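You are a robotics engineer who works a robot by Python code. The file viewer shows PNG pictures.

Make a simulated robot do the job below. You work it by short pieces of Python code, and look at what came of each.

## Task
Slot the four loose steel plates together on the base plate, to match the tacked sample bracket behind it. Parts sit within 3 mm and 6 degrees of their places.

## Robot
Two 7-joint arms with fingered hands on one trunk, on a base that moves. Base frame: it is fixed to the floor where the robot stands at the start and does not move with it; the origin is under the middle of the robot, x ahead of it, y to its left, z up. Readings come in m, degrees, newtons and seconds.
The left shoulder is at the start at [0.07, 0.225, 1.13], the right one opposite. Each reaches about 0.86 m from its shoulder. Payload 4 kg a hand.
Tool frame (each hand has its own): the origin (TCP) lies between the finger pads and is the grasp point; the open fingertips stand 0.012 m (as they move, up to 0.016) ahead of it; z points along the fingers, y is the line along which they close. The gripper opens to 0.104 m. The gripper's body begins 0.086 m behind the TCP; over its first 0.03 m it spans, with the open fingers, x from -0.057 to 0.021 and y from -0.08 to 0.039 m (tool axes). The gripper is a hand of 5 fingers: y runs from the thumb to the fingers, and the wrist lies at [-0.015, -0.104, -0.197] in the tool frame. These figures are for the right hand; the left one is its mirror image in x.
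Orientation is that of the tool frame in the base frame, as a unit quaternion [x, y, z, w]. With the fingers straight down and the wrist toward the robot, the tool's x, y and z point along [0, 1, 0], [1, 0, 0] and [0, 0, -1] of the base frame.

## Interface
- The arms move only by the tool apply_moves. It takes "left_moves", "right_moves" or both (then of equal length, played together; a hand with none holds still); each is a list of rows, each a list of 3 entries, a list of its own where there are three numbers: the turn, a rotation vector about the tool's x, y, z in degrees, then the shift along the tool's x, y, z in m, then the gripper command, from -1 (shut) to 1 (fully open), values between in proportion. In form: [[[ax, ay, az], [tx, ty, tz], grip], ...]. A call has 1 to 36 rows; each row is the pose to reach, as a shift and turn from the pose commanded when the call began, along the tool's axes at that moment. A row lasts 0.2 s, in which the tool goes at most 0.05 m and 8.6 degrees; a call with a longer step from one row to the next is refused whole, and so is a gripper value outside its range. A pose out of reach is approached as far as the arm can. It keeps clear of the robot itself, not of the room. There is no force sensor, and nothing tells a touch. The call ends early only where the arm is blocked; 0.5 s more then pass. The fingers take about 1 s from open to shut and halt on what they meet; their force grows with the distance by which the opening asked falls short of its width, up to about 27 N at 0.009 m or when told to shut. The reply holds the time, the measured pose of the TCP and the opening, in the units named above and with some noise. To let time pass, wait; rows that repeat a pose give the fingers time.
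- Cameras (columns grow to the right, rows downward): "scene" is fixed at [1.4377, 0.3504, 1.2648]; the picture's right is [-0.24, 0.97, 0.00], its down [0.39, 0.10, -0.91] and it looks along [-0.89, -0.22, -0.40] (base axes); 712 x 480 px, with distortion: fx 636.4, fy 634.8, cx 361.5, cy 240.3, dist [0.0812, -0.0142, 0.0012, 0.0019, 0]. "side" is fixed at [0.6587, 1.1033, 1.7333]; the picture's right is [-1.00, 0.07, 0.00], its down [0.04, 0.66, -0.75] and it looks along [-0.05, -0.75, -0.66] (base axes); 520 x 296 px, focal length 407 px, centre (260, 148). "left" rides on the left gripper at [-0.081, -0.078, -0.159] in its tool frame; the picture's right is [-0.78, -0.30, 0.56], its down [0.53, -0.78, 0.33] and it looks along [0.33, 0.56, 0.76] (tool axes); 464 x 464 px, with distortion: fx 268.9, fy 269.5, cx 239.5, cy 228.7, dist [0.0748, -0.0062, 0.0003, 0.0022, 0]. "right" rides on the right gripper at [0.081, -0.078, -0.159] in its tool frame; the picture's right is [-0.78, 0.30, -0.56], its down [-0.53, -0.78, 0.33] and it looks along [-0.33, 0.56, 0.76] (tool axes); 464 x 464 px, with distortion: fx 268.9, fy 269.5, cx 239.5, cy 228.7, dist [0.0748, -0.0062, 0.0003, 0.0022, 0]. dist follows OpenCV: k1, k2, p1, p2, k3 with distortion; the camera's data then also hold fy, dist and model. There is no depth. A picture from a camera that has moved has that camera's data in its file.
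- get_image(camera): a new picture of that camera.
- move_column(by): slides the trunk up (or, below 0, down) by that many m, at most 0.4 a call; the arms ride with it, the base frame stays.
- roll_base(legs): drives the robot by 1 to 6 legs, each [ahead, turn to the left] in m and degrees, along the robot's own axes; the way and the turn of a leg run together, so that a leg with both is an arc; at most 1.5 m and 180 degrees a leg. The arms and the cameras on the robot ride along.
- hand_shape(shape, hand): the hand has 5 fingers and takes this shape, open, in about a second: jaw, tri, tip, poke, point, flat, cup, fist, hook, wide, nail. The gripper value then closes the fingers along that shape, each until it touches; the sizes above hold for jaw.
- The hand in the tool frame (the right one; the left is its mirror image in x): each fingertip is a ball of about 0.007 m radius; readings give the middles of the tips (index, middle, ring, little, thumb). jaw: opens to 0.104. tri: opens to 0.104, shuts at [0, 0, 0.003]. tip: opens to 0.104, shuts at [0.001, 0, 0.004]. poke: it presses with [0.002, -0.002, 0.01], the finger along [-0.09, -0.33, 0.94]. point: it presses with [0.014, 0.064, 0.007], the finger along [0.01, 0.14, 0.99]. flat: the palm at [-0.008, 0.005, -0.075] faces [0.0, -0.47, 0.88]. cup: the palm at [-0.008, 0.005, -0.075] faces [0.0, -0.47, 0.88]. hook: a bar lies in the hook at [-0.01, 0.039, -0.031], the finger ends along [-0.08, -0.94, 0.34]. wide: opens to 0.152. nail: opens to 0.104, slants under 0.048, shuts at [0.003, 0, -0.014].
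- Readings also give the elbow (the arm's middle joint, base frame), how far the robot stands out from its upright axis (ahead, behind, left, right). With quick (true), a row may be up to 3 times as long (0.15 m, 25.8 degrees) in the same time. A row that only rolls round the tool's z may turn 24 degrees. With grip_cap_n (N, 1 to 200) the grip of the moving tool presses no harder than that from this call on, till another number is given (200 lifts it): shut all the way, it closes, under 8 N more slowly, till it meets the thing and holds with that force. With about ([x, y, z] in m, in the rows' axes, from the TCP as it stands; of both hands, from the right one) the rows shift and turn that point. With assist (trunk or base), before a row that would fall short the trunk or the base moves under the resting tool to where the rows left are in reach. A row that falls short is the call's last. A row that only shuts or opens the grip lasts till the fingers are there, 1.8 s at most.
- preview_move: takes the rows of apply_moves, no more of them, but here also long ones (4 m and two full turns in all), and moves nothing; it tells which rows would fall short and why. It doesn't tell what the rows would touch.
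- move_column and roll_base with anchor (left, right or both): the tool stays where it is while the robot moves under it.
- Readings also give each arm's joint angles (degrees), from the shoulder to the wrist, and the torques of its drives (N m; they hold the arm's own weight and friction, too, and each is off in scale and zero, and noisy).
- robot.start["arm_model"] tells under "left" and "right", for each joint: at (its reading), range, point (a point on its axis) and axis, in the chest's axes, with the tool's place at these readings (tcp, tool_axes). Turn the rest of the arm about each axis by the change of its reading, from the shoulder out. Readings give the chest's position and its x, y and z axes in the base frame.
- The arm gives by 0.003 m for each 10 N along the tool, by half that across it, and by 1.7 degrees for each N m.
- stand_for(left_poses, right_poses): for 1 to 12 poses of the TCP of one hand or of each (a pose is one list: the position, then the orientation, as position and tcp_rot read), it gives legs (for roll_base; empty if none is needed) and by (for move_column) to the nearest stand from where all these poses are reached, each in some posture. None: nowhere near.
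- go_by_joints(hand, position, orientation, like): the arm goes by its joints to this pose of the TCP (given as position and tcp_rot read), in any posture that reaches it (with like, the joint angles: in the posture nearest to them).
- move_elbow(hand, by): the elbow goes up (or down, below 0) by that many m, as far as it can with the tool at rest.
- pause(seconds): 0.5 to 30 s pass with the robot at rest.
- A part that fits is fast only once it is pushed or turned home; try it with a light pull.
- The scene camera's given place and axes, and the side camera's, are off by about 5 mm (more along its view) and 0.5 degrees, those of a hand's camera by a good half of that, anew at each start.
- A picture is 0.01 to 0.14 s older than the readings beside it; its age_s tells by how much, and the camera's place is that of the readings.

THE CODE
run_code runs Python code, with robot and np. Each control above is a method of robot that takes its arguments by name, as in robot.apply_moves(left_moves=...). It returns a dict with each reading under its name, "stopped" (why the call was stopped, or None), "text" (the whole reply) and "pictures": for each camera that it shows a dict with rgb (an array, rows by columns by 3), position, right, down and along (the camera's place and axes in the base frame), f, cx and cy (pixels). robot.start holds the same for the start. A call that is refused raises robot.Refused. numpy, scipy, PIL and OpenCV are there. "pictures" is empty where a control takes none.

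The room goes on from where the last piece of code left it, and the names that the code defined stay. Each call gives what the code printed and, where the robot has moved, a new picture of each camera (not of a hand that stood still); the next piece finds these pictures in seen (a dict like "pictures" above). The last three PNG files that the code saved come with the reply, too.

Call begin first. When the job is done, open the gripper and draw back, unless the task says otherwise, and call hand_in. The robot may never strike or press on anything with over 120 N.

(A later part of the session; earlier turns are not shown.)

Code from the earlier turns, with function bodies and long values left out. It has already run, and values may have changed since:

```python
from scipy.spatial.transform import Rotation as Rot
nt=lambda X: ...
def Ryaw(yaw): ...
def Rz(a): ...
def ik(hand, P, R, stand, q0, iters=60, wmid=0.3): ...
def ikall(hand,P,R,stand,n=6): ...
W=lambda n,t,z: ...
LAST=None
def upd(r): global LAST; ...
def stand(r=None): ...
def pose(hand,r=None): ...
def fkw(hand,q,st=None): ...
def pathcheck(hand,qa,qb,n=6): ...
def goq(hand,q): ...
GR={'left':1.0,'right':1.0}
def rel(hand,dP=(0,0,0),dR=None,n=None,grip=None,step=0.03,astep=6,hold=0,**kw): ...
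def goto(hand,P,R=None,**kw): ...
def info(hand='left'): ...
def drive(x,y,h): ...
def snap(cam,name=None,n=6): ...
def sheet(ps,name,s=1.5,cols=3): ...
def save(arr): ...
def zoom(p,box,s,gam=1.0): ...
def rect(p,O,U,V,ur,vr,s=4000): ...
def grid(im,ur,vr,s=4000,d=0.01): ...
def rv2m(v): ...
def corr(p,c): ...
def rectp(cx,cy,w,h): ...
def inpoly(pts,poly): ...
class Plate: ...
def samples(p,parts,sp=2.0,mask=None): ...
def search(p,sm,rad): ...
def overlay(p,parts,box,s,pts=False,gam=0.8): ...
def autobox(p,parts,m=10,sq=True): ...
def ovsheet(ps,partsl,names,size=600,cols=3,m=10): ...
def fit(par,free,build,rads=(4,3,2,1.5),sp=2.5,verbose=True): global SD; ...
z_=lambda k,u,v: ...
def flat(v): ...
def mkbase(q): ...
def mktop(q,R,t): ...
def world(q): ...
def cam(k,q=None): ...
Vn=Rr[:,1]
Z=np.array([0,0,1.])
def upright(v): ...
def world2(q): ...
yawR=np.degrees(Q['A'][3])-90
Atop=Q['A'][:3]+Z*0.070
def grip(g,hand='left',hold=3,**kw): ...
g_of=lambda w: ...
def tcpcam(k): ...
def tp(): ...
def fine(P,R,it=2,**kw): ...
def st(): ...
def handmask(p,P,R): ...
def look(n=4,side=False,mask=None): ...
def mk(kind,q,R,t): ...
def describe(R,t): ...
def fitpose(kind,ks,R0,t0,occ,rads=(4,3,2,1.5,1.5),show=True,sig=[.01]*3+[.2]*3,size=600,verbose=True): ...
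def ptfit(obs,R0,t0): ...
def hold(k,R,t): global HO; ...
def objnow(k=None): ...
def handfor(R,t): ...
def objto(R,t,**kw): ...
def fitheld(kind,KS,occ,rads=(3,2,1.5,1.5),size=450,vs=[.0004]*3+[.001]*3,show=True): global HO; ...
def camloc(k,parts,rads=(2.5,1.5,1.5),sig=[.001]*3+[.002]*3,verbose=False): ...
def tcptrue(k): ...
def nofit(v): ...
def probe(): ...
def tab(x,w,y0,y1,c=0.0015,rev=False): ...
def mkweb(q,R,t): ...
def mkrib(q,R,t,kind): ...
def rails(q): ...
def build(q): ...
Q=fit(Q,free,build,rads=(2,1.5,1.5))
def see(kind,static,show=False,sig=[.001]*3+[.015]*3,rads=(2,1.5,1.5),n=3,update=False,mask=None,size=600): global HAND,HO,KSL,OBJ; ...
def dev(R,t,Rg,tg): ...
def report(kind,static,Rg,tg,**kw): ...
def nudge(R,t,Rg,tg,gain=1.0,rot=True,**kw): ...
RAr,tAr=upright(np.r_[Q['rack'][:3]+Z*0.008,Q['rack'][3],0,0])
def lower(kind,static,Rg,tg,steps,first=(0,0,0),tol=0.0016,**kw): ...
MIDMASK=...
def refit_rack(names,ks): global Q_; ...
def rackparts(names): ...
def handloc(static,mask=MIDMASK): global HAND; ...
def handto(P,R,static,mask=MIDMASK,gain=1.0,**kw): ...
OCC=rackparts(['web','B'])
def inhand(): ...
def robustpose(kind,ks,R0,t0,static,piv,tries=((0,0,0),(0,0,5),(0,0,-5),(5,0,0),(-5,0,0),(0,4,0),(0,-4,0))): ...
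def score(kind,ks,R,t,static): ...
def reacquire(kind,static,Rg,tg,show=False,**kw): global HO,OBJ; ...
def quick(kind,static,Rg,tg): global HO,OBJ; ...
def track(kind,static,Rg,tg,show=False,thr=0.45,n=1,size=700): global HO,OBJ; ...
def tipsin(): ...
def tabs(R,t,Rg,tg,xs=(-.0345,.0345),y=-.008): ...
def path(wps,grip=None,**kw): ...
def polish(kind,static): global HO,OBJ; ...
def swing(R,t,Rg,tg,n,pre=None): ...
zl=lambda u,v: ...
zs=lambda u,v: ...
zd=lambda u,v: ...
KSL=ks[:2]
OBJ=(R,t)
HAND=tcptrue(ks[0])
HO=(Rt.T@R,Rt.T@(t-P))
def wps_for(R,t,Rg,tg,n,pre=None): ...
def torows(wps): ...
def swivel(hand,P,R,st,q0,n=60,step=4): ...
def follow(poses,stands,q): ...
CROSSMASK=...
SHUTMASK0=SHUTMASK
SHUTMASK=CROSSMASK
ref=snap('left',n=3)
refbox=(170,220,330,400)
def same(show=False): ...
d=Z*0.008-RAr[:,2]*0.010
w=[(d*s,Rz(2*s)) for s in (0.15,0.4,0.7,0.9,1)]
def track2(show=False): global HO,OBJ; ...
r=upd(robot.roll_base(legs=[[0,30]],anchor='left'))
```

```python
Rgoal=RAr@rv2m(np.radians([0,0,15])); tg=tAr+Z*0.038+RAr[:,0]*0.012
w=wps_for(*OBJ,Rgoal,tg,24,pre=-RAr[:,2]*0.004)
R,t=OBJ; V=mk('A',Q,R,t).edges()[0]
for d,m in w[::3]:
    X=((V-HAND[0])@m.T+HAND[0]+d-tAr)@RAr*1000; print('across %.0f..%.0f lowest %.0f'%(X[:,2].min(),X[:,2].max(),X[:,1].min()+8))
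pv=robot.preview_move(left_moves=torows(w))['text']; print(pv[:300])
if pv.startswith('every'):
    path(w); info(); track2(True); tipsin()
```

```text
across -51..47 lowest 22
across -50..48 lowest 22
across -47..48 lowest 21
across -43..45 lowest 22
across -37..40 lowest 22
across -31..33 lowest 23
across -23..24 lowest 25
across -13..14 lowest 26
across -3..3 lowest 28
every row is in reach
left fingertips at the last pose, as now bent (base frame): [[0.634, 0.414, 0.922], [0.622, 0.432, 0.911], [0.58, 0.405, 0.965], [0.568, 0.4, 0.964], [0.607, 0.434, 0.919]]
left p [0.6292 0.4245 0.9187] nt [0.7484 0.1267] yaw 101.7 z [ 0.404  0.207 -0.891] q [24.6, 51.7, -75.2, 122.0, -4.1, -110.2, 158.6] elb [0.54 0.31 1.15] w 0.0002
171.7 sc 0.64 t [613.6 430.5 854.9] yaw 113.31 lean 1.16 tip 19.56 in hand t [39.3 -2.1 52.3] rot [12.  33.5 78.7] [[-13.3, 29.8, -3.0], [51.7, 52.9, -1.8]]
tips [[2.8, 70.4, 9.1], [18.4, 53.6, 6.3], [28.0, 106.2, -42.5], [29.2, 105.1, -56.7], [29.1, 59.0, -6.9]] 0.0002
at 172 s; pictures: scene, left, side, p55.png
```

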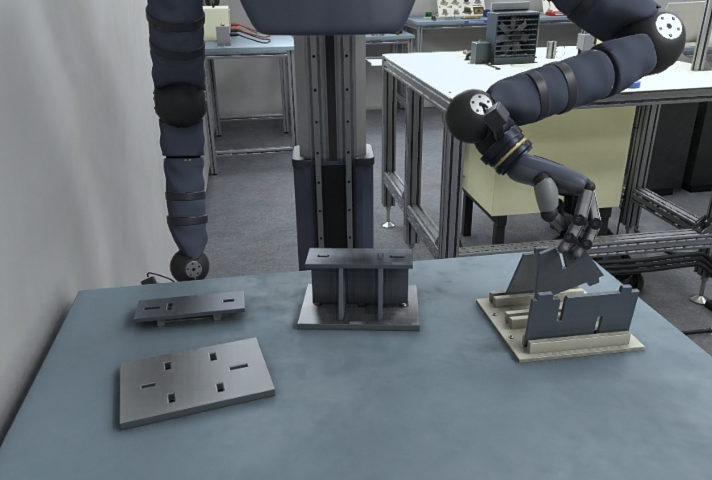

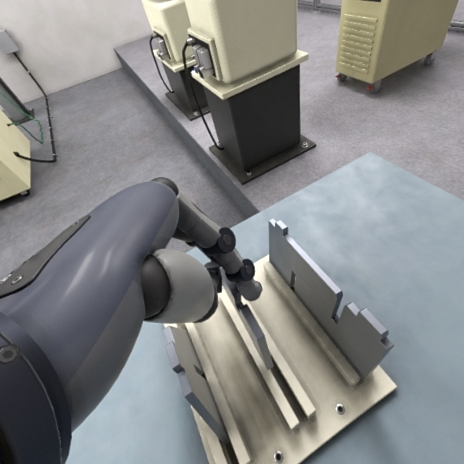

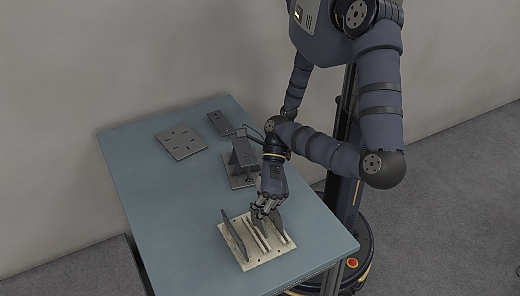

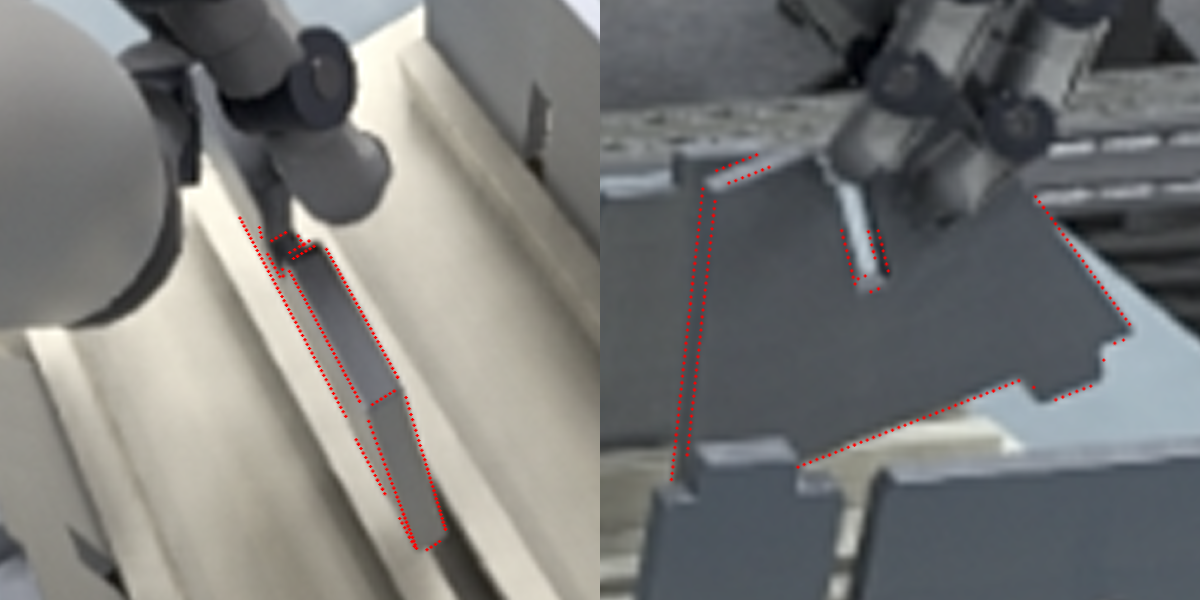

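```python
def aim_low(h,along=-0.034,gain=1.0,n=3):
    R,t=OBJ; e=Rot.from_matrix(RAr.T@R).as_euler('zyx'); Rg=RAr@rv2m([0,0,e[0]])
    tb=RAr.T@(Rg@np.array([-.0345,-.008,0]))+[0,.008,0]; tg=tAr+RAr@(np.array([along,h,0])-tb)
    nudge(R,t,Rg,tg,gain=gain,n=n); track2()
aim_low(0.024,n=5); aim_low(0.020,gain=0.8)
```

```text
173.1 sc 0.66 t [621.6 413.5 848.8] yaw 115.36 lean 0.46 tip 20.16 in hand t [41.4 -1.4 52.3] rot [12.  35.  77.7] [[-31.8, 23.4, -1.6], [32.9, 47.2, -2.6]]
174.1 sc 0.70 t [627.  412.7 845.4] yaw 113.38 lean -0.53 tip 20.47 in hand t [40.2 -1.  52.6] rot [11.5 34.8 79. ] [[-34.7, 19.8, 2.2], [29.9, 44.0, 3.4]]
at 174 s; pictures: scene, left, side
```

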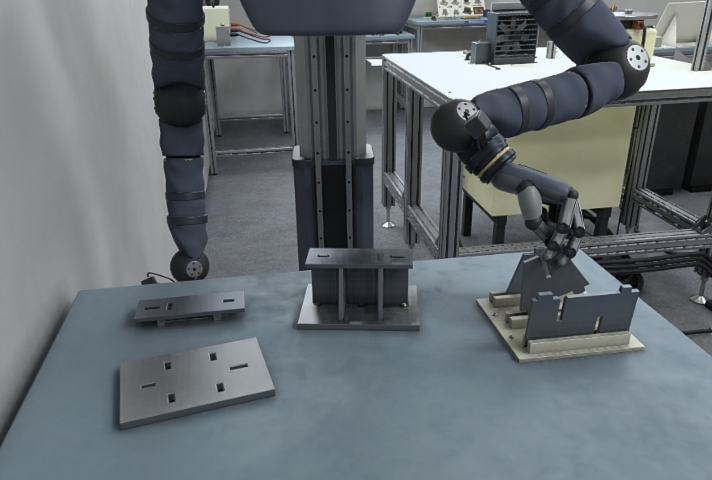

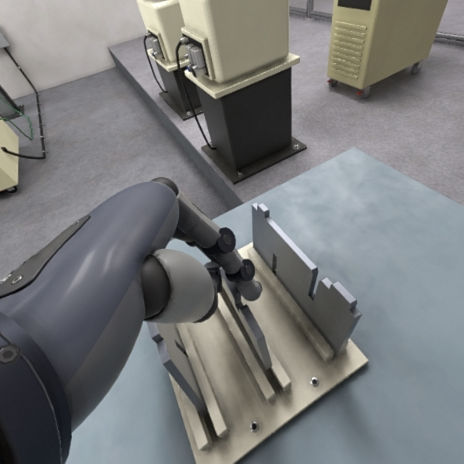

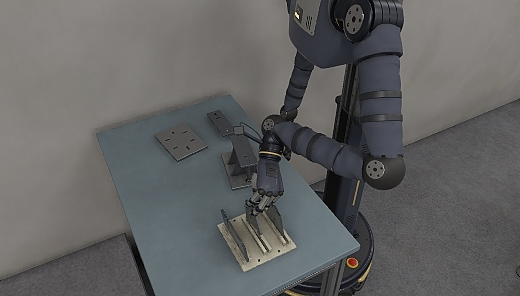

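```python
for i in range(3):
    a_=tabs(*OBJ,RAr,tAr)[0,2]
    if abs(a_)<0.0005: break
    rel('left',-RAr[:,2]*a_*0.7,n=2); track2()
save(overlay(cam(KSL[0]),dict(OCC,A=mk('A',Q,*OBJ)),(220,290,320,420),8))
```

```text
174.7 sc 0.70 t [625.2 411.8 845.4] yaw 113.45 lean -0.64 tip 20.40 in hand t [40.1 -1.1 52.6] rot [11.5 34.6 78.9] [[-34.9, 19.9, 0.2], [29.8, 43.9, 1.3]]
at 175 s; pictures: scene, side, p56.png
```

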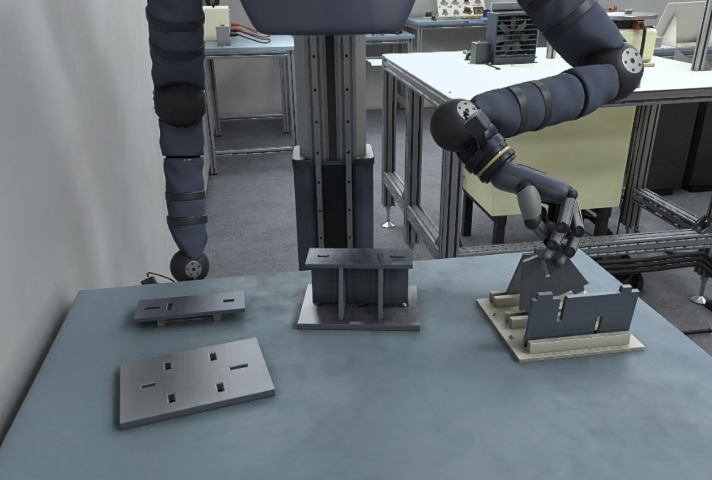

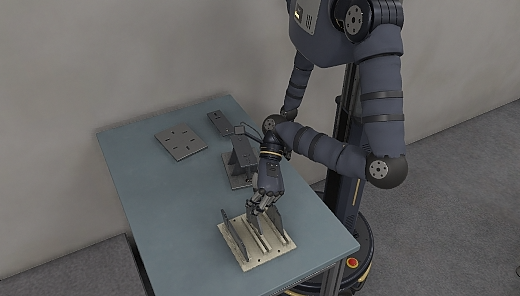

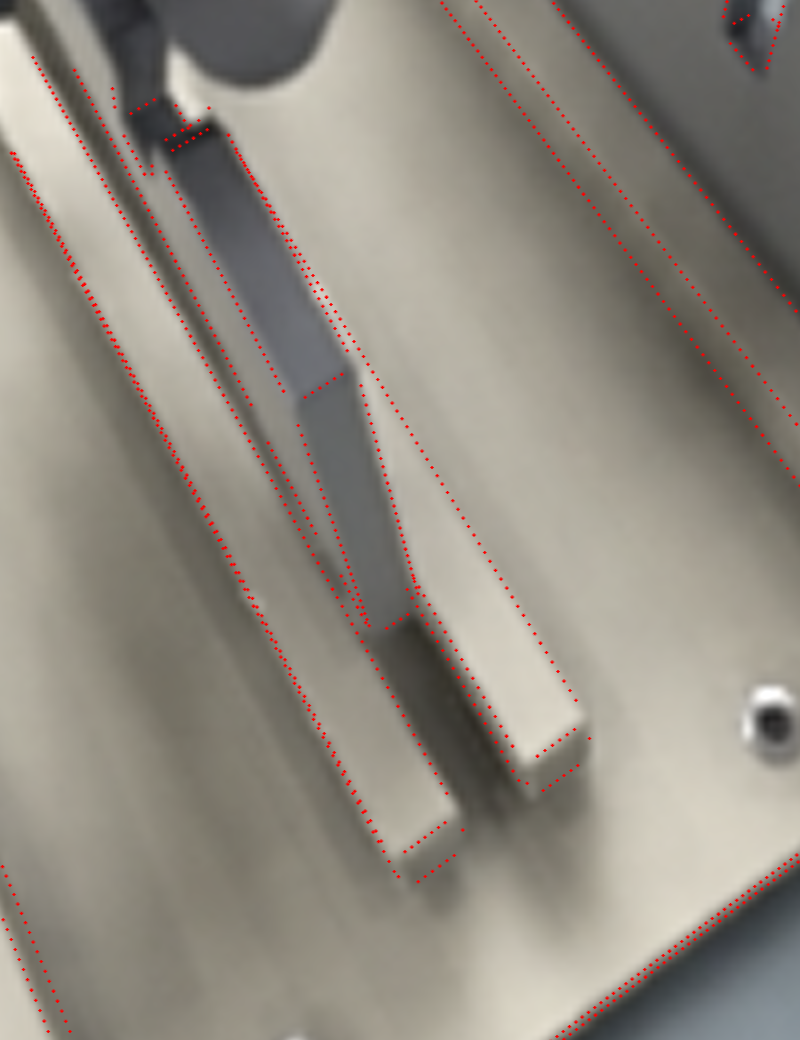

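```python
for i in range(4):
    h0=tabs(*OBJ,RAr,tAr)[0,1]; rel('left',-Z*0.0045,n=2); track2(); h1=tabs(*OBJ,RAr,tAr)[0,1]
    if h0-h1<0.002: break
tipsin()
```

```text
175.4 sc 0.71 t [625.8 411.6 842.1] yaw 113.28 lean -0.48 tip 20.54 in hand t [40.2 -1.  52.5] rot [11.4 34.8 79.1] [[-35.2, 16.6, 0.6], [29.4, 40.8, 1.9]]
176.2 sc 0.69 t [625.2 412.1 836.3] yaw 113.26 lean -0.60 tip 20.61 in hand t [40.4 -0.8 52.8] rot [11.3 34.8 79.1] [[-34.5, 10.7, 0.2], [30.1, 35.0, 1.5]]
176.9 sc 0.67 t [625.  412.5 832.5] yaw 113.13 lean -0.49 tip 21.00 in hand t [40.7 -0.4 53. ] rot [11.2 35.2 79.3] [[-33.9, 6.7, 0.1], [30.5, 31.4, 1.5]]
177.6 sc 0.65 t [624.9 412.7 828.1] yaw 113.02 lean -0.48 tip 20.77 in hand t [40.6 -0.5 53. ] rot [11.3 35.  79.4] [[-33.8, 2.4, 0.0], [30.7, 26.9, 1.6]]
tips [[2.8, 72.4, 10.4], [18.5, 54.8, 6.3], [29.1, 106.8, -42.8], [30.2, 105.6, -57.1], [30.8, 59.9, -7.5]] 0.0002
at 178 s; pictures: scene, left, side
```

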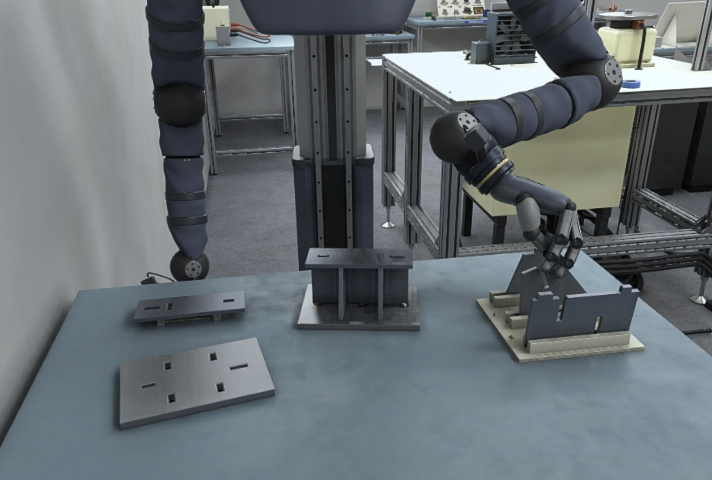

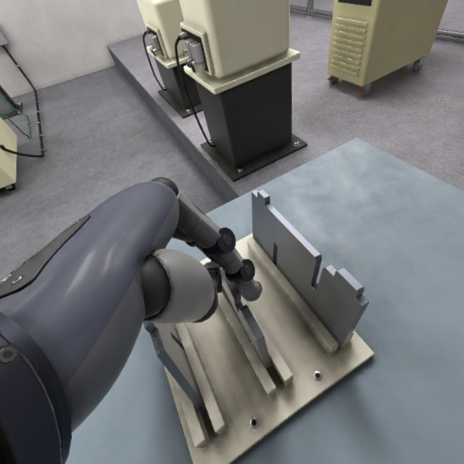

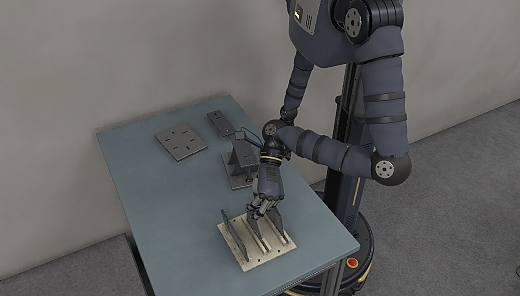

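```python
def roll_about(X,rv,n,extra=np.zeros(3)):
    P=HAND[0]; return path([(X+rv2m(rv*s)@(P-X)-P+extra*s,rv2m(rv*s)) for s in np.arange(1,n+1)/n])
for ang,yw in ((-6,1.2),(-5,0),(-5,0),(-4,0)):
    R,t=OBJ; X=t+R@np.array([-.041,-.008,0]); h0=tabs(*OBJ,RAr,tAr)[1,1]
    roll_about(X,RAr@np.radians([0,yw,ang]),3); track2(); h1=tabs(*OBJ,RAr,tAr)[1,1]
    if h0-h1<0.0025: break
tipsin(); info()
```

```text
178.7 sc 0.70 t [623.7 415.  823.5] yaw 114.28 lean -0.51 tip 14.77 in hand t [40.6 -0.8 53.1] rot [11.5 34.8 79.4] [[-33.1, 1.0, 0.5], [33.6, 18.6, 0.7]]
179.6 sc 0.69 t [623.  416.3 820.5] yaw 114.36 lean -0.56 tip 10.30 in hand t [40.8 -0.  53.3] rot [11.2 35.2 79.4] [[-32.8, 0.5, 0.5], [35.1, 12.8, 0.6]]
180.6 sc 0.59 t [622.5 416.8 815.8] yaw 113.86 lean -0.37 tip 4.88 in hand t [41.1 -0.2 54.1] rot [11.6 34.9 79.9] [[-33.4, -1.0, -0.0], [35.4, 4.8, 0.6]]
181.5 sc 0.59 t [622.7 416.6 812.7] yaw 113.26 lean -0.25 tip 0.23 in hand t [41.1 -1.1 53.5] rot [12.4 34.5 80.2] [[-34.3, -1.4, -0.4], [34.6, -1.1, 1.0]]
tips [[2.7, 73.0, 10.3], [18.5, 55.5, 5.9], [27.4, 107.5, -43.6], [28.3, 106.3, -57.8], [30.5, 60.8, -8.1]] 0.0002
left p [0.6273 0.4296 0.8768] nt [0.7487 0.1321] yaw 102.7 z [ 0.554 -0.05  -0.831] q [-6.9, 50.4, -39.0, 120.1, -7.0, -82.2, 153.8] elb [0.44 0.33 1.13] w 0.0002
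at 182 s; pictures: scene, left, side
```

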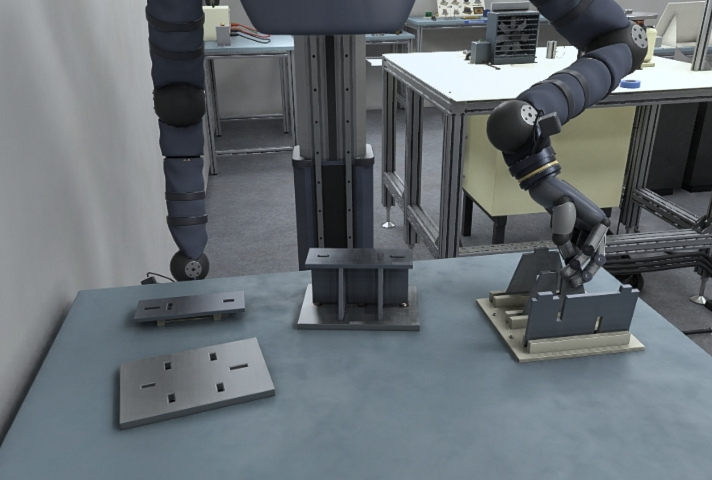

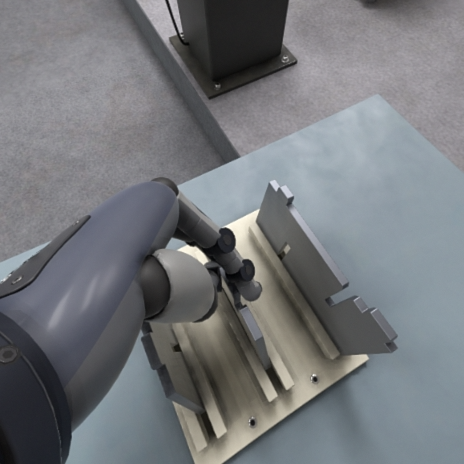

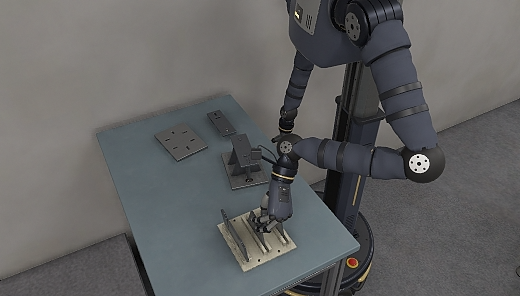

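```python
P,Rt=HAND
for nme,v in [('tcp',(0,0,0)),('thumb30',(0,-.022,.003)),('idx30',(-.009,.022,.004)),('mid30',(.009,.022,.004)),('ringPIP',(.028,.03,-.035)),('littlePIP',(.045,.025,-.042)),('littletip',(.037,-.006,-.07)),('palmside',(.058,.0,-.09))]:
    print(nme,((P+Rt@np.array(v)-tAr)@RAr*1000).round(0))
u_,n_=RAr[:,0],RAr[:,2]; I=np.eye(3)
rows=torows([(u_*0.004,I),(u_*0.010-n_*0.001,I),(u_*0.016-n_*0.004,I),(u_*0.02-n_*0.007+Z*0.002,I),(u_*0.022-n_*0.010+Z*0.004,I)])
for r_,w_ in zip(rows,(0.008,0.016,0.022,0.026,0.026)): r_[2]=g_of(w_)
GR['left']=g_of(0.026); upd(robot.apply_moves(left_moves=rows)); print(LAST['left_fingertips'])
p1=snap('left',n=3);p2=snap('scene',n=3)
save(np.hstack([zoom(p2,(490,200,630,340),6,0.8),zoom(p1,(160,220,328,388),5,0.8)]))
```

```text
tcp [13. 64. 10.]
thumb30 [-9. 66.  7.]
idx30 [32. 61. 24.]
mid30 [34. 52.  8.]
ringPIP [ 53.  73. -25.]
littlePIP [ 52.  71. -44.]
littletip [ 29. 105. -57.]
palmside [ 42. 109. -83.]
[[-0.0092, 0.0199, 0.0033], [0.008, 0.0212, 0.004], [0.0253, -0.0072, -0.0549], [0.0357, -0.008, -0.0626], [-0.0016, -0.023, 0.0027]]
at 183 s; pictures: scene, left, side, p57.png
```

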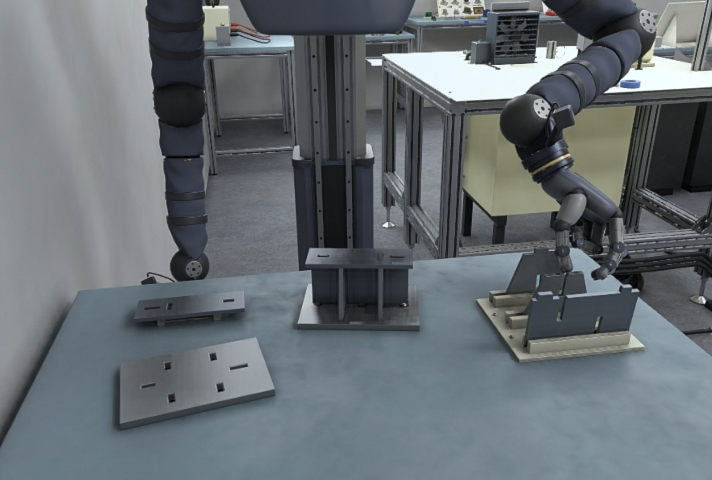

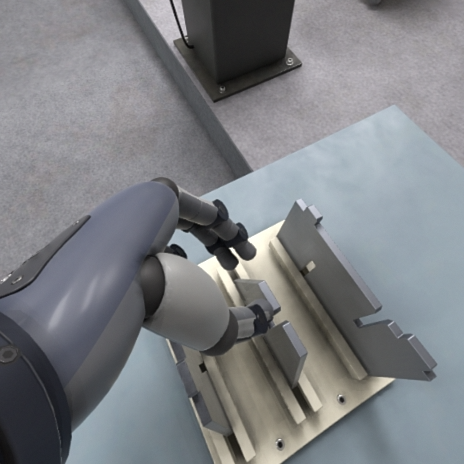

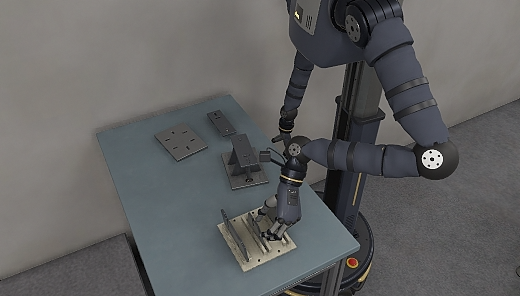

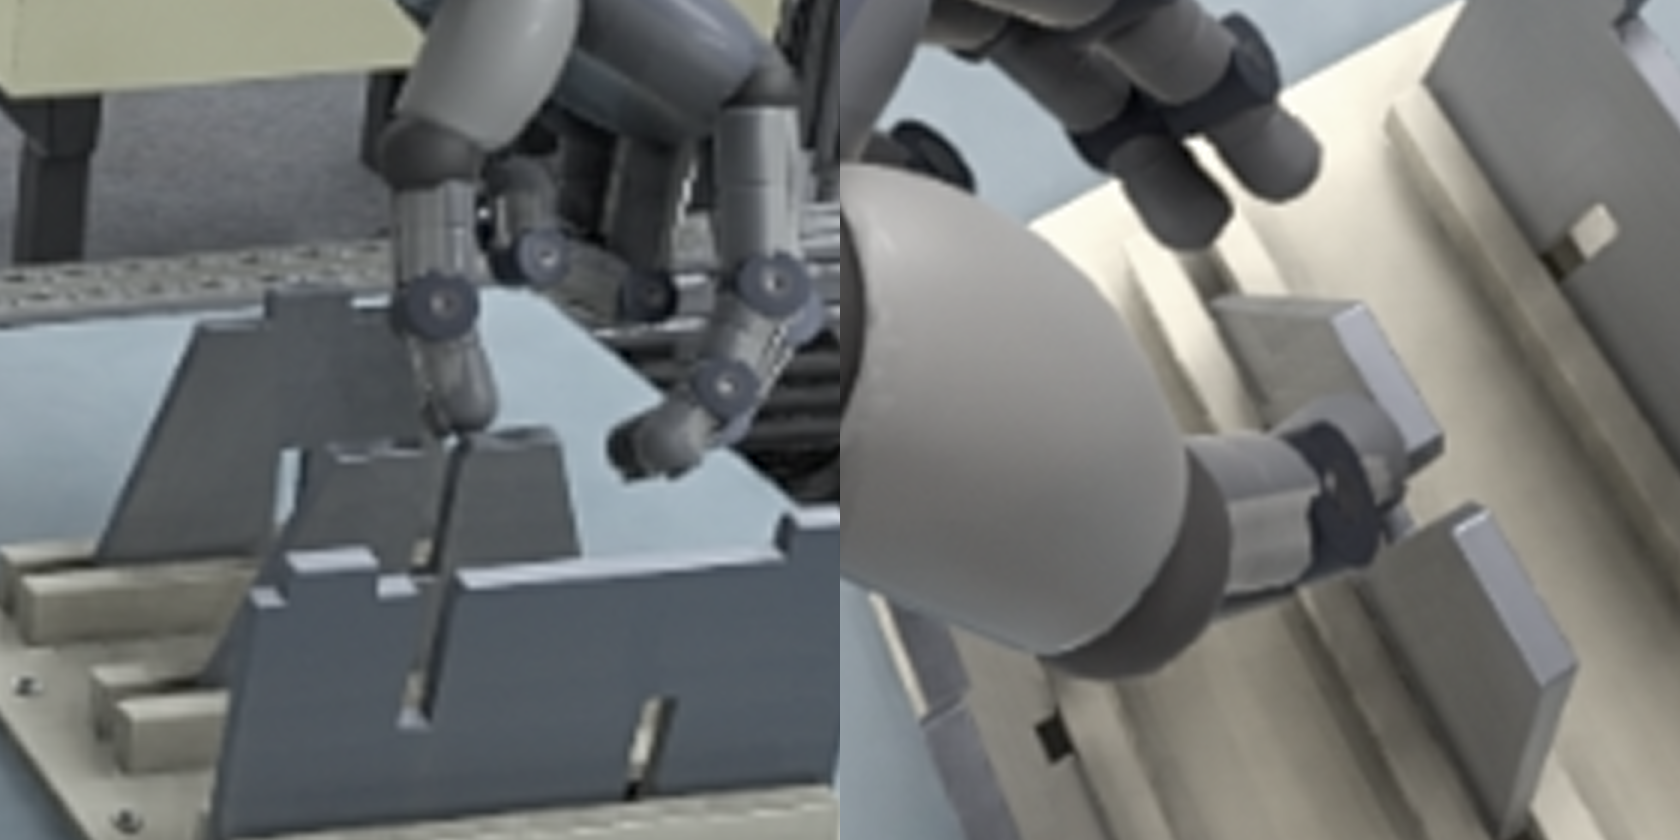

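```python
SHUTMASK=SHUTMASK0
rel('left',-n_*0.008+Z*0.008,n=2); rel('left',Z*0.045,n=4)
goto('left',Atop+Z*0.06+n_*0.03,Ryaw(yawR),step=0.02,astep=6); info()
Q['A']=np.r_[tAr-Z*0.0005,Q['rack'][3],np.radians(5),0]
ks=look(mask=MIDMASK); refit_rack(['web','A','B'],ks)
```

```text
left p [0.6488 0.4299 0.9445] nt [0.7684 0.1235] yaw 24.2 z [ 0.  0. -1.] q [10.5, 70.5, -46.6, 126.4, 16.3, -59.6, 72.3] elb [0.49 0.38 1.23] w 0.027
n 1964 wrms 0.25 inl 0.93
web along -0.2 up -0.8 across -0.1 mm | lean 6.6 yaw -0.1 tip 0.2
A along 1.3 up -0.7 across 0.2 mm | lean 6.5 yaw -0.2 tip 0.2
B along 0.0 up -0.8 across -0.1 mm | lean 0.2 yaw 0.2 tip 0.4
at 189 s; pictures: scene, left, side, p58.png
```

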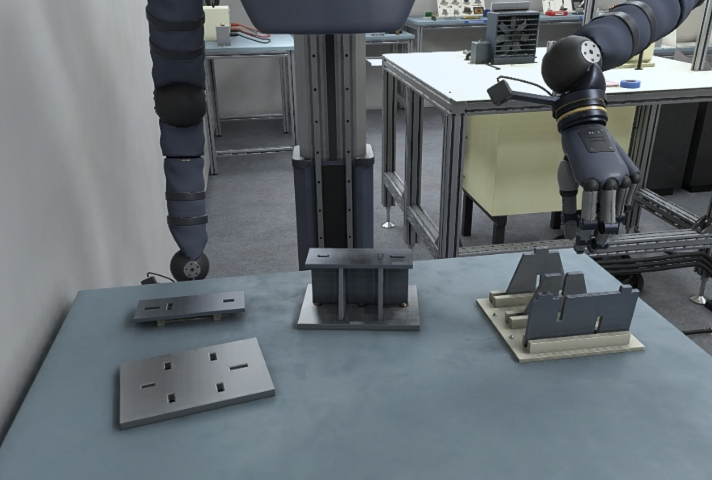

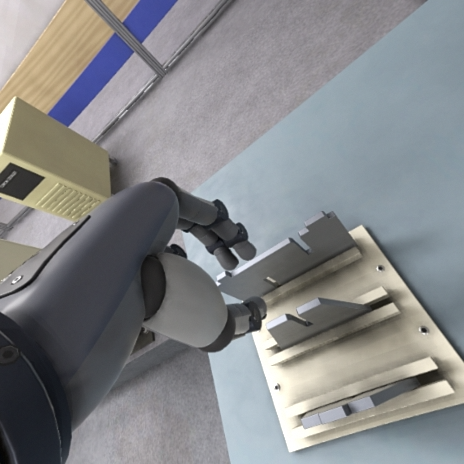

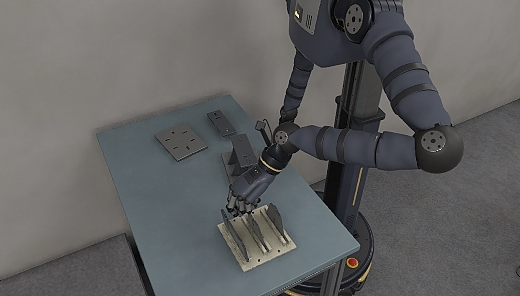

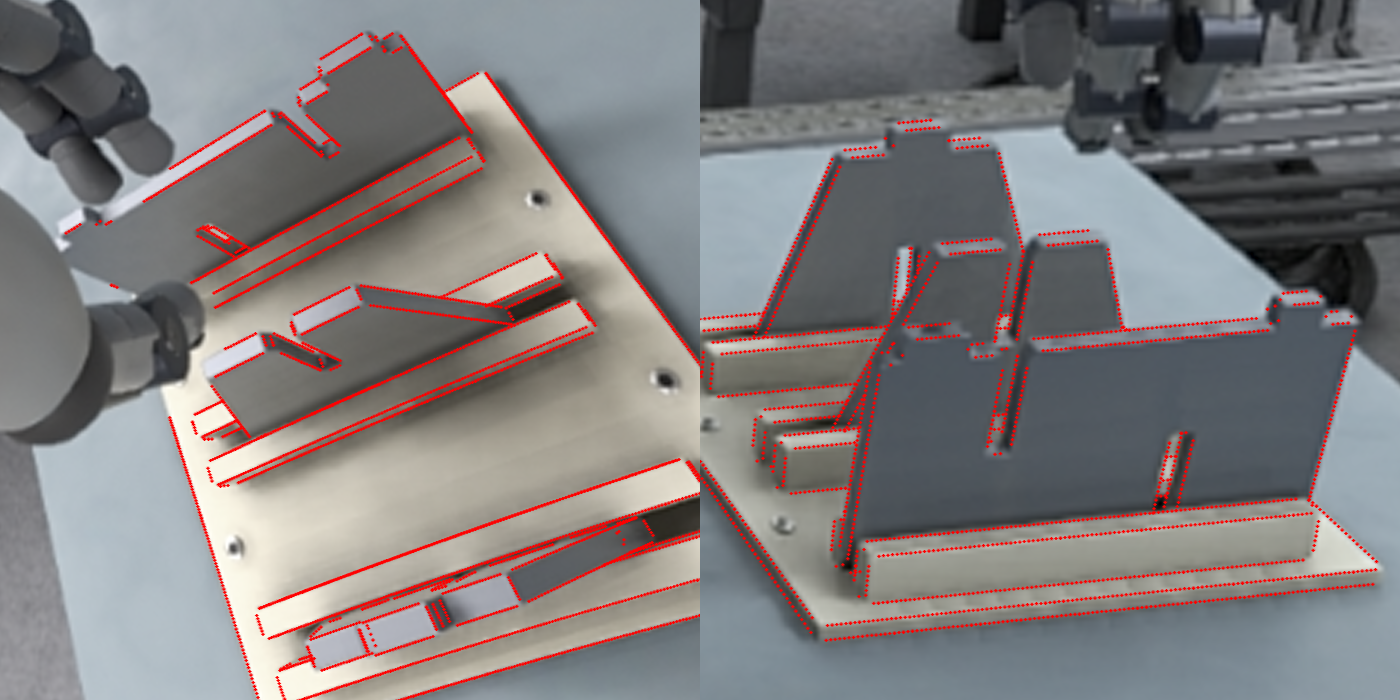

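```python
upd(robot.hand_shape(shape='jaw',hand='left')); grip(g_of(0.03)); print(LAST['left_fingertips'])
RWr,tWr=upright(np.r_[Q['rack'][:3]+Z*0.0075-Vn*0.06,Q['rack'][3],0,0]); stat=rackparts(['web','A','B'])
G=tWr+RWr@np.array([0.0,0.053,0.003]); handloc(stat)
handto(G+Z*0.04,Ryaw(yawR),stat,step=0.01); handto(G+Z*0.008,Ryaw(yawR),stat,step=0.008); handto(G,Ryaw(yawR),stat,step=0.004,gain=0.6)
def tl(): print('%.1f'%LAST['time'],LAST['left_grip_width'],(np.array(LAST['left_fingertips'])*1000).round(1).tolist())
grip(g_of(0.016)); tl(); rel('left',-n_*0.003,n=2); grip(g_of(0.010)); tl(); grip(g_of(0.003)); tl()
for i in range(3): upd(robot.pause(seconds=0.8)); tl()
grip(-1); tl()
for i in range(5): upd(robot.pause(seconds=0.8)); tl()
```

```text
[[-0.0062, 0.0208, 0.0043], [0.0107, 0.0218, 0.0042], [0.0277, 0.0219, 0.0], [0.0431, 0.0245, -0.0119], [0.0001, -0.0233, 0.0029]]
hand err (tool axes) mm [-0.3 -0.5  0.4] deg [ 0.  -0.1  0. ]
hand err (tool axes) mm [-0.3  1.2  0.2] deg [-0.1  0.   0.1]
hand err (tool axes) mm [-0.7  0.1 -0.5] deg [-0.1 -0.   0.1]
197.0 0.0152 [[-6.0, 14.3, 4.4], [10.8, 16.0, 4.3], [28.6, 16.2, -0.2], [42.2, 17.4, -11.9], [-0.7, -16.4, 2.6]]
199.1 0.0089 [[-6.7, 11.4, 2.2], [11.2, 11.2, 2.6], [28.3, 11.1, 0.2], [42.6, 8.9, -12.3], [-0.6, -10.0, 3.7]]
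200.6 0.0059 [[-5.5, 8.7, 2.9], [11.7, 9.8, 2.9], [27.1, 10.2, -0.8], [42.4, 8.1, -11.4], [0.3, -6.9, 2.4]]
201.4 0.0065 [[-5.5, 8.7, 2.9], [11.7, 9.8, 2.9], [27.1, 10.2, -0.8], [43.2, 8.4, -11.2], [0.3, -6.9, 2.4]]
202.2 0.006 [[-5.5, 8.7, 2.9], [11.7, 9.8, 2.9], [28.3, 9.9, -0.5], [43.2, 8.4, -11.2], [-0.2, -7.5, 1.9]]
203.0 0.0051 [[-5.6, 8.9, 3.4], [11.7, 9.8, 2.9], [27.8, 8.9, 0.1], [43.2, 8.4, -11.2], [-0.2, -7.5, 1.9]]
204.0 0.0024 [[-10.3, 7.3, 2.8], [10.9, 8.3, 2.8], [27.4, 7.7, 0.3], [43.7, 8.1, -11.6], [-0.8, -6.8, 1.6]]
204.8 0.0028 [[-1.0, 8.8, 3.1], [11.1, 7.7, 4.4], [27.4, 7.7, 0.3], [43.7, 8.1, -11.6], [0.2, -7.0, 2.4]]
205.6 0.0028 [[-2.2, 7.7, 3.1], [11.1, 7.7, 4.4], [27.4, 7.7, 0.3], [43.7, 8.1, -11.6], [0.2, -7.0, 2.4]]
206.4 0.0028 [[-2.2, 7.7, 3.1], [11.1, 7.7, 4.4], [27.4, 7.7, 0.3], [44.4, 7.9, -11.2], [0.2, -7.0, 2.4]]
207.2 0.0024 [[-6.6, 8.0, 2.9], [11.1, 7.7, 4.4], [27.6, 8.0, 0.5], [42.9, 8.3, -12.7], [-0.7, -6.6, 1.8]]
208.0 0.0024 [[-6.6, 8.0, 2.9], [11.1, 7.7, 4.4], [27.6, 8.0, 0.5], [42.9, 8.3, -12.7], [-0.7, -6.6, 1.8]]
at 208 s; pictures: scene, left, side
```

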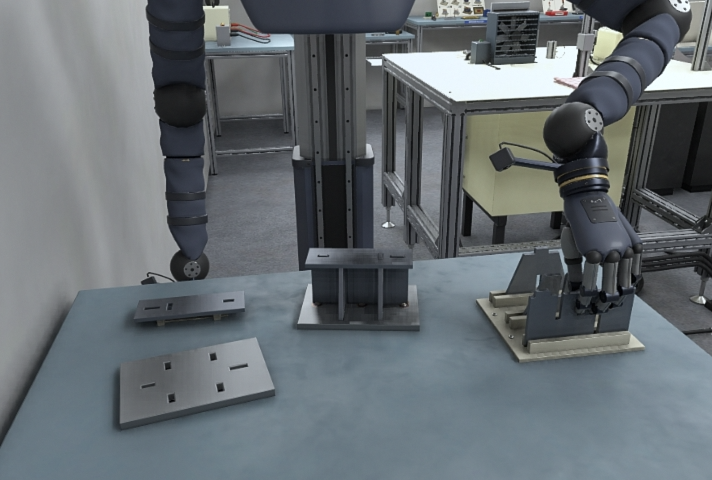

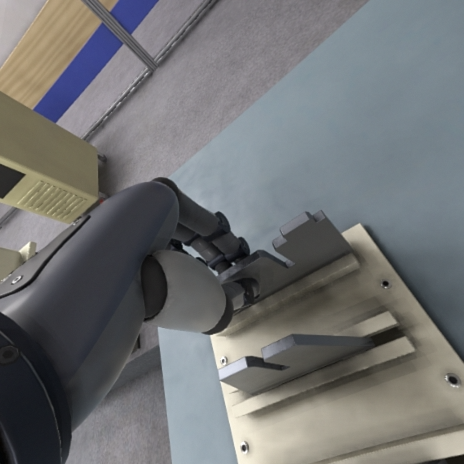

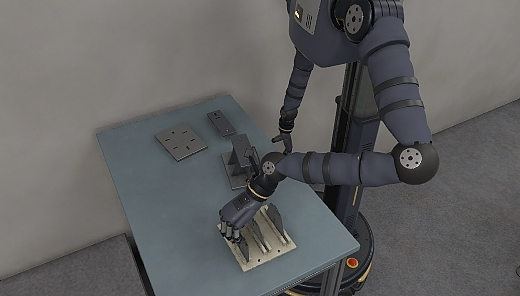

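```python
JAWMASK=SHUTMASK
OCC=rackparts(['A','B'])
grip(g_of(0.012)); tl(); grip(g_of(0.0025)); tl()
P,Rt=handloc(OCC,SHUTMASK); HO=(Rt.T@RWr,Rt.T@(tWr-P))
track('web',OCC,RWr,tWr,n=2)
rel('left',Z*0.006,n=3); track('web',OCC,RWr,tWr,n=2); tl()
for i in range(4): upd(robot.pause(seconds=1.5)); track('web',OCC,RWr,tWr,n=2,show=(i==3)); tl()
```

```text
209.6 0.0131 [[-6.0, 13.4, 4.3], [10.2, 13.3, 3.7], [28.2, 12.7, 0.1], [42.1, 15.5, -11.4], [0.2, -14.2, 3.7]]
211.1 0.0041 [[-6.1, 7.6, 3.9], [11.0, 8.1, 3.9], [26.9, 8.0, 1.0], [43.1, 6.9, -12.1], [0.2, -8.9, 3.1]]
211.1 sc 0.64 along -0.1 up 0.1 across 0.2 mm | lean -0.3 yaw 0.5 tip 0.3 | in hand t [-0.3 -0.4 53.3] rot [-0.4  0.3 -0.4]
212.2 sc 0.53 along 0.1 up 4.7 across -0.3 mm | lean -0.0 yaw 0.5 tip 0.4 | in hand t [-0.2 -0.7 53.6] rot [-0.1  0.5 -0.3]
212.2 0.0043 [[-5.9, 7.7, 2.8], [11.1, 8.8, 3.4], [28.2, 7.9, -0.3], [43.1, 6.9, -12.1], [0.2, -8.9, 3.1]]
213.7 sc 0.53 along 0.1 up 4.8 across -0.2 mm | lean 0.2 yaw 0.5 tip 0.5 | in hand t [-0.2 -1.  53.9] rot [ 0.2  0.5 -0.3]
213.7 0.0043 [[-5.7, 7.5, 4.8], [11.1, 8.8, 3.4], [28.2, 7.9, -0.3], [43.1, 6.9, -12.1], [0.2, -8.9, 3.1]]
215.2 sc 0.64 along 0.1 up 0.4 across 0.2 mm | lean -0.5 yaw 0.5 tip 0.4 | in hand t [-0.3 -0.5 58.4] rot [-0.5  0.4 -0.3]
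215.2 0.0044 [[-6.1, 8.2, 3.4], [10.9, 8.1, 4.0], [26.8, 7.5, -0.1], [43.1, 6.9, -12.1], [0.2, -8.9, 3.1]]
216.7 sc 0.65 along 0.1 up 0.1 across 0.0 mm | lean -0.2 yaw 0.6 tip 0.3 | in hand t [-0.5 -0.8 58.9] rot [-0.3  0.4 -0.4]
216.7 0.0045 [[-6.1, 8.2, 3.4], [10.9, 8.1, 4.0], [26.8, 7.5, -0.1], [43.1, 6.9, -12.1], [0.8, -9.6, 3.4]]
218.2 sc 0.65 along 0.1 up 0.0 across 0.1 mm | lean -0.0 yaw 0.5 tip 0.3 | in hand t [-0.7 -0.8 59.3] rot [-0.1  0.3 -0.3]
218.2 0.0047 [[-6.1, 8.2, 3.4], [10.9, 8.1, 4.0], [28.9, 7.9, -0.3], [43.1, 6.9, -12.1], [-0.5, -8.8, 3.9]]
at 218 s; pictures: scene, left, side, p59.png
```

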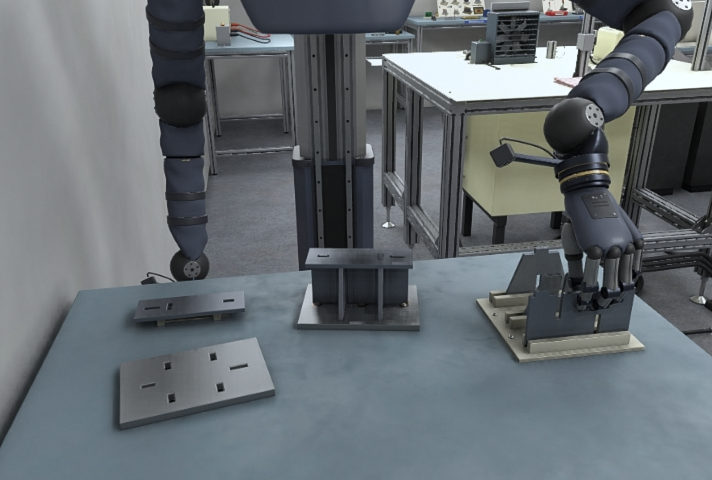

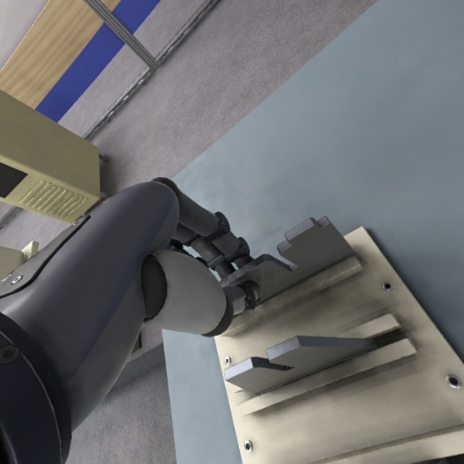

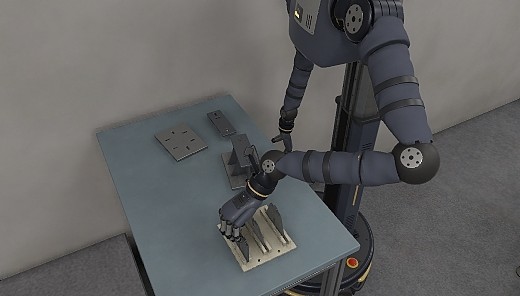

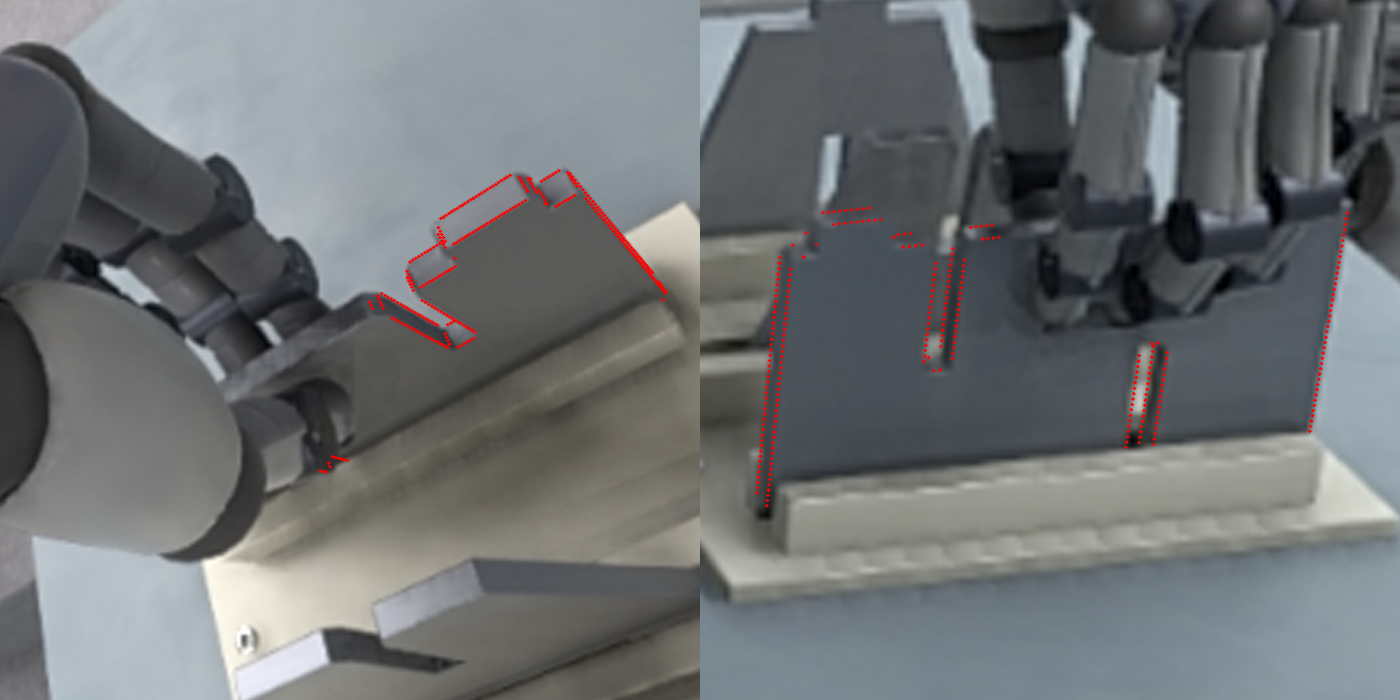

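```python
def trial(kind,Rg,tg,g,cap,T=6,lift=0.006):
    global HO
    grip(g_of(0.012),grip_cap_n=cap); rel('left',-Z*lift,n=2); grip(g,hold=4)
    P,Rt=handloc(OCC,SHUTMASK); HO=(Rt.T@Rg,Rt.T@(tg-P))
    rel('left',Z*lift,n=3); L=[];W_=[];zs_=[]
    for i in range(T*2):
        upd(robot.pause(seconds=0.5)); L.append(LAST['left_fingertips']); W_.append(LAST['left_grip_width'])
        if i%4==3 or i==0:
            R,t,_,_=see(kind,OCC,sig=[.002]*3+[.03]*3,rads=(4,3,2,1.5),n=1,update=True); zs_.append((round((t-tg)[2]*1000,1),Rot.from_matrix(Rg.T@R).as_rotvec(degrees=True).round(1).tolist()))
    L=np.array(L)*1000; print('g %.3f cap %g width %.1f'%(g,cap,np.mean(W_)*1000),'x range',np.ptp(L[:,:,0],axis=0).round(1),'y mean',L[:,:,1].mean(0).round(1),'\n   up/rot',zs_)
trial('web',RWr,tWr,g_of(0.0008),200)
trial('web',RWr,tWr,-1,9)
trial('web',RWr,tWr,-1,13)
trial('web',RWr,tWr,-1,200)
```

```text
g -0.985 cap 200 width 0.8 x range [5.  2.2 1.5 1.7 1.2] y mean [ 6.6  7.   6.1  5.1 -9.2] 
   up/rot [(np.float64(3.4), [-1.7, 0.3, 0.8]), (np.float64(3.6), [-1.8, 0.4, 0.7]), (np.float64(3.5), [-1.7, 0.4, 0.7]), (np.float64(3.6), [-2.1, 0.4, 0.6])]
g -1.000 cap 9 width 1.2 x range [1.1 0.4 1.4 0.9 0. ] y mean [ 7.8  7.4  6.8  6.6 -9.2] 
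   up/rot [(np.float64(7.3), [1.6, 0.6, 1.1]), (np.float64(7.6), [1.7, 0.6, 1.1]), (np.float64(7.6), [1.6, 0.6, 1.3]), (np.float64(7.7), [1.6, 0.6, 1.4])]
g -1.000 cap 13 width 2.9 x range [0.5 0.1 1.3 1.9 0. ] y mean [ 6.7  6.8  7.1  5.8 -9.2] 
   up/rot [(np.float64(5.7), [1.2, 0.8, 1.3]), (np.float64(5.9), [1.6, 0.8, 1.3]), (np.float64(6.1), [1.7, 0.7, 1.4]), (np.float64(6.0), [1.6, 0.7, 1.3])]
g -1.000 cap 200 width 2.5 x range [0.7 0.  2.2 0.6 1.7] y mean [ 7.5  8.3  8.6  7.3 -7. ] 
   up/rot [(np.float64(5.0), [-0.6, 0.3, 0.0]), (np.float64(5.2), [-0.7, 0.4, 0.3]), (np.float64(5.2), [-0.8, 0.3, 0.2]), (np.float64(5.2), [-0.9, 0.3, 0.2])]
at 263 s; pictures: scene, side
```

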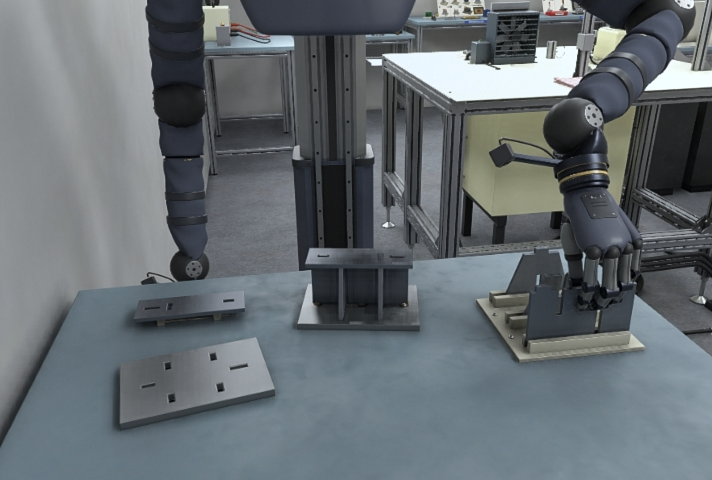

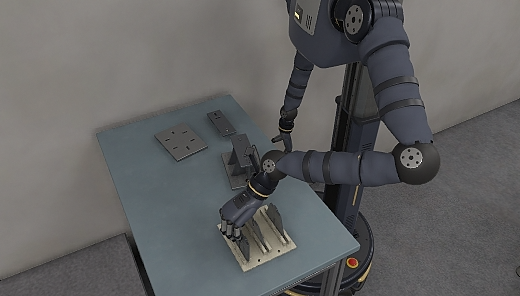

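```python
track('web',OCC,RWr,tWr,n=2)
rel('left',Z*0.008,n=3); track('web',OCC,RWr,tWr,n=2); tl()
rel('left',Z*0.007,n=3); track('web',OCC,RWr,tWr,n=2); tl()
for i in range(6):
    upd(robot.pause(seconds=0.8)); R,t=track('web',OCC,RWr,tWr,n=2); tl()
    if np.abs(Rot.from_matrix(RWr.T@R).as_rotvec(degrees=True)).max()>5: break
ovsheet([cam(k) for k in KSL],[dict({k:nofit(v) for k,v in OCC.items()},web=mk('web',Q,R,t))]*2,['web'],size=800)
```

```text
263.4 sc 0.66 along 1.4 up 5.2 across -0.2 mm | lean -0.9 yaw 0.3 tip 0.2 | in hand t [ 1.1  0.9 53.4] rot [-1.   0.2 -0.4]
264.5 sc 0.59 along 2.0 up 11.1 across 0.2 mm | lean -0.3 yaw 0.5 tip -0.0 | in hand t [ 1.   0.9 54.9] rot [-0.5  0.  -0.5]
264.5 0.0026 [[-2.9, 7.5, 2.8], [10.2, 8.3, 3.6], [26.8, 9.2, 0.9], [43.0, 7.2, -11.9], [1.0, -7.1, 2.6]]
266.0 sc 0.67 along 2.5 up 21.3 across -1.5 mm | lean 1.0 yaw 8.4 tip 1.8 | in hand t [ 2.  -0.4 52.3] rot [ 0.9  1.9 -8.1]
266.0 0.0021 [[-3.1, 8.6, 3.4], [10.2, 8.3, 3.6], [26.6, 5.2, 0.0], [41.9, 3.9, -13.1], [0.0, -5.7, 2.0]]
266.8 sc 0.62 along 0.2 up 20.4 across -2.5 mm | lean 1.3 yaw 5.8 tip 0.9 | in hand t [ 0.1 -0.8 52.9] rot [ 1.2  1.  -5.4]
266.8 0.0019 [[-8.3, 7.6, 4.2], [10.2, 8.3, 3.6], [26.6, 5.2, 0.0], [43.2, 3.7, -12.3], [-1.1, -6.5, 3.2]]
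at 267 s; pictures: scene, left, side, p60.png
```

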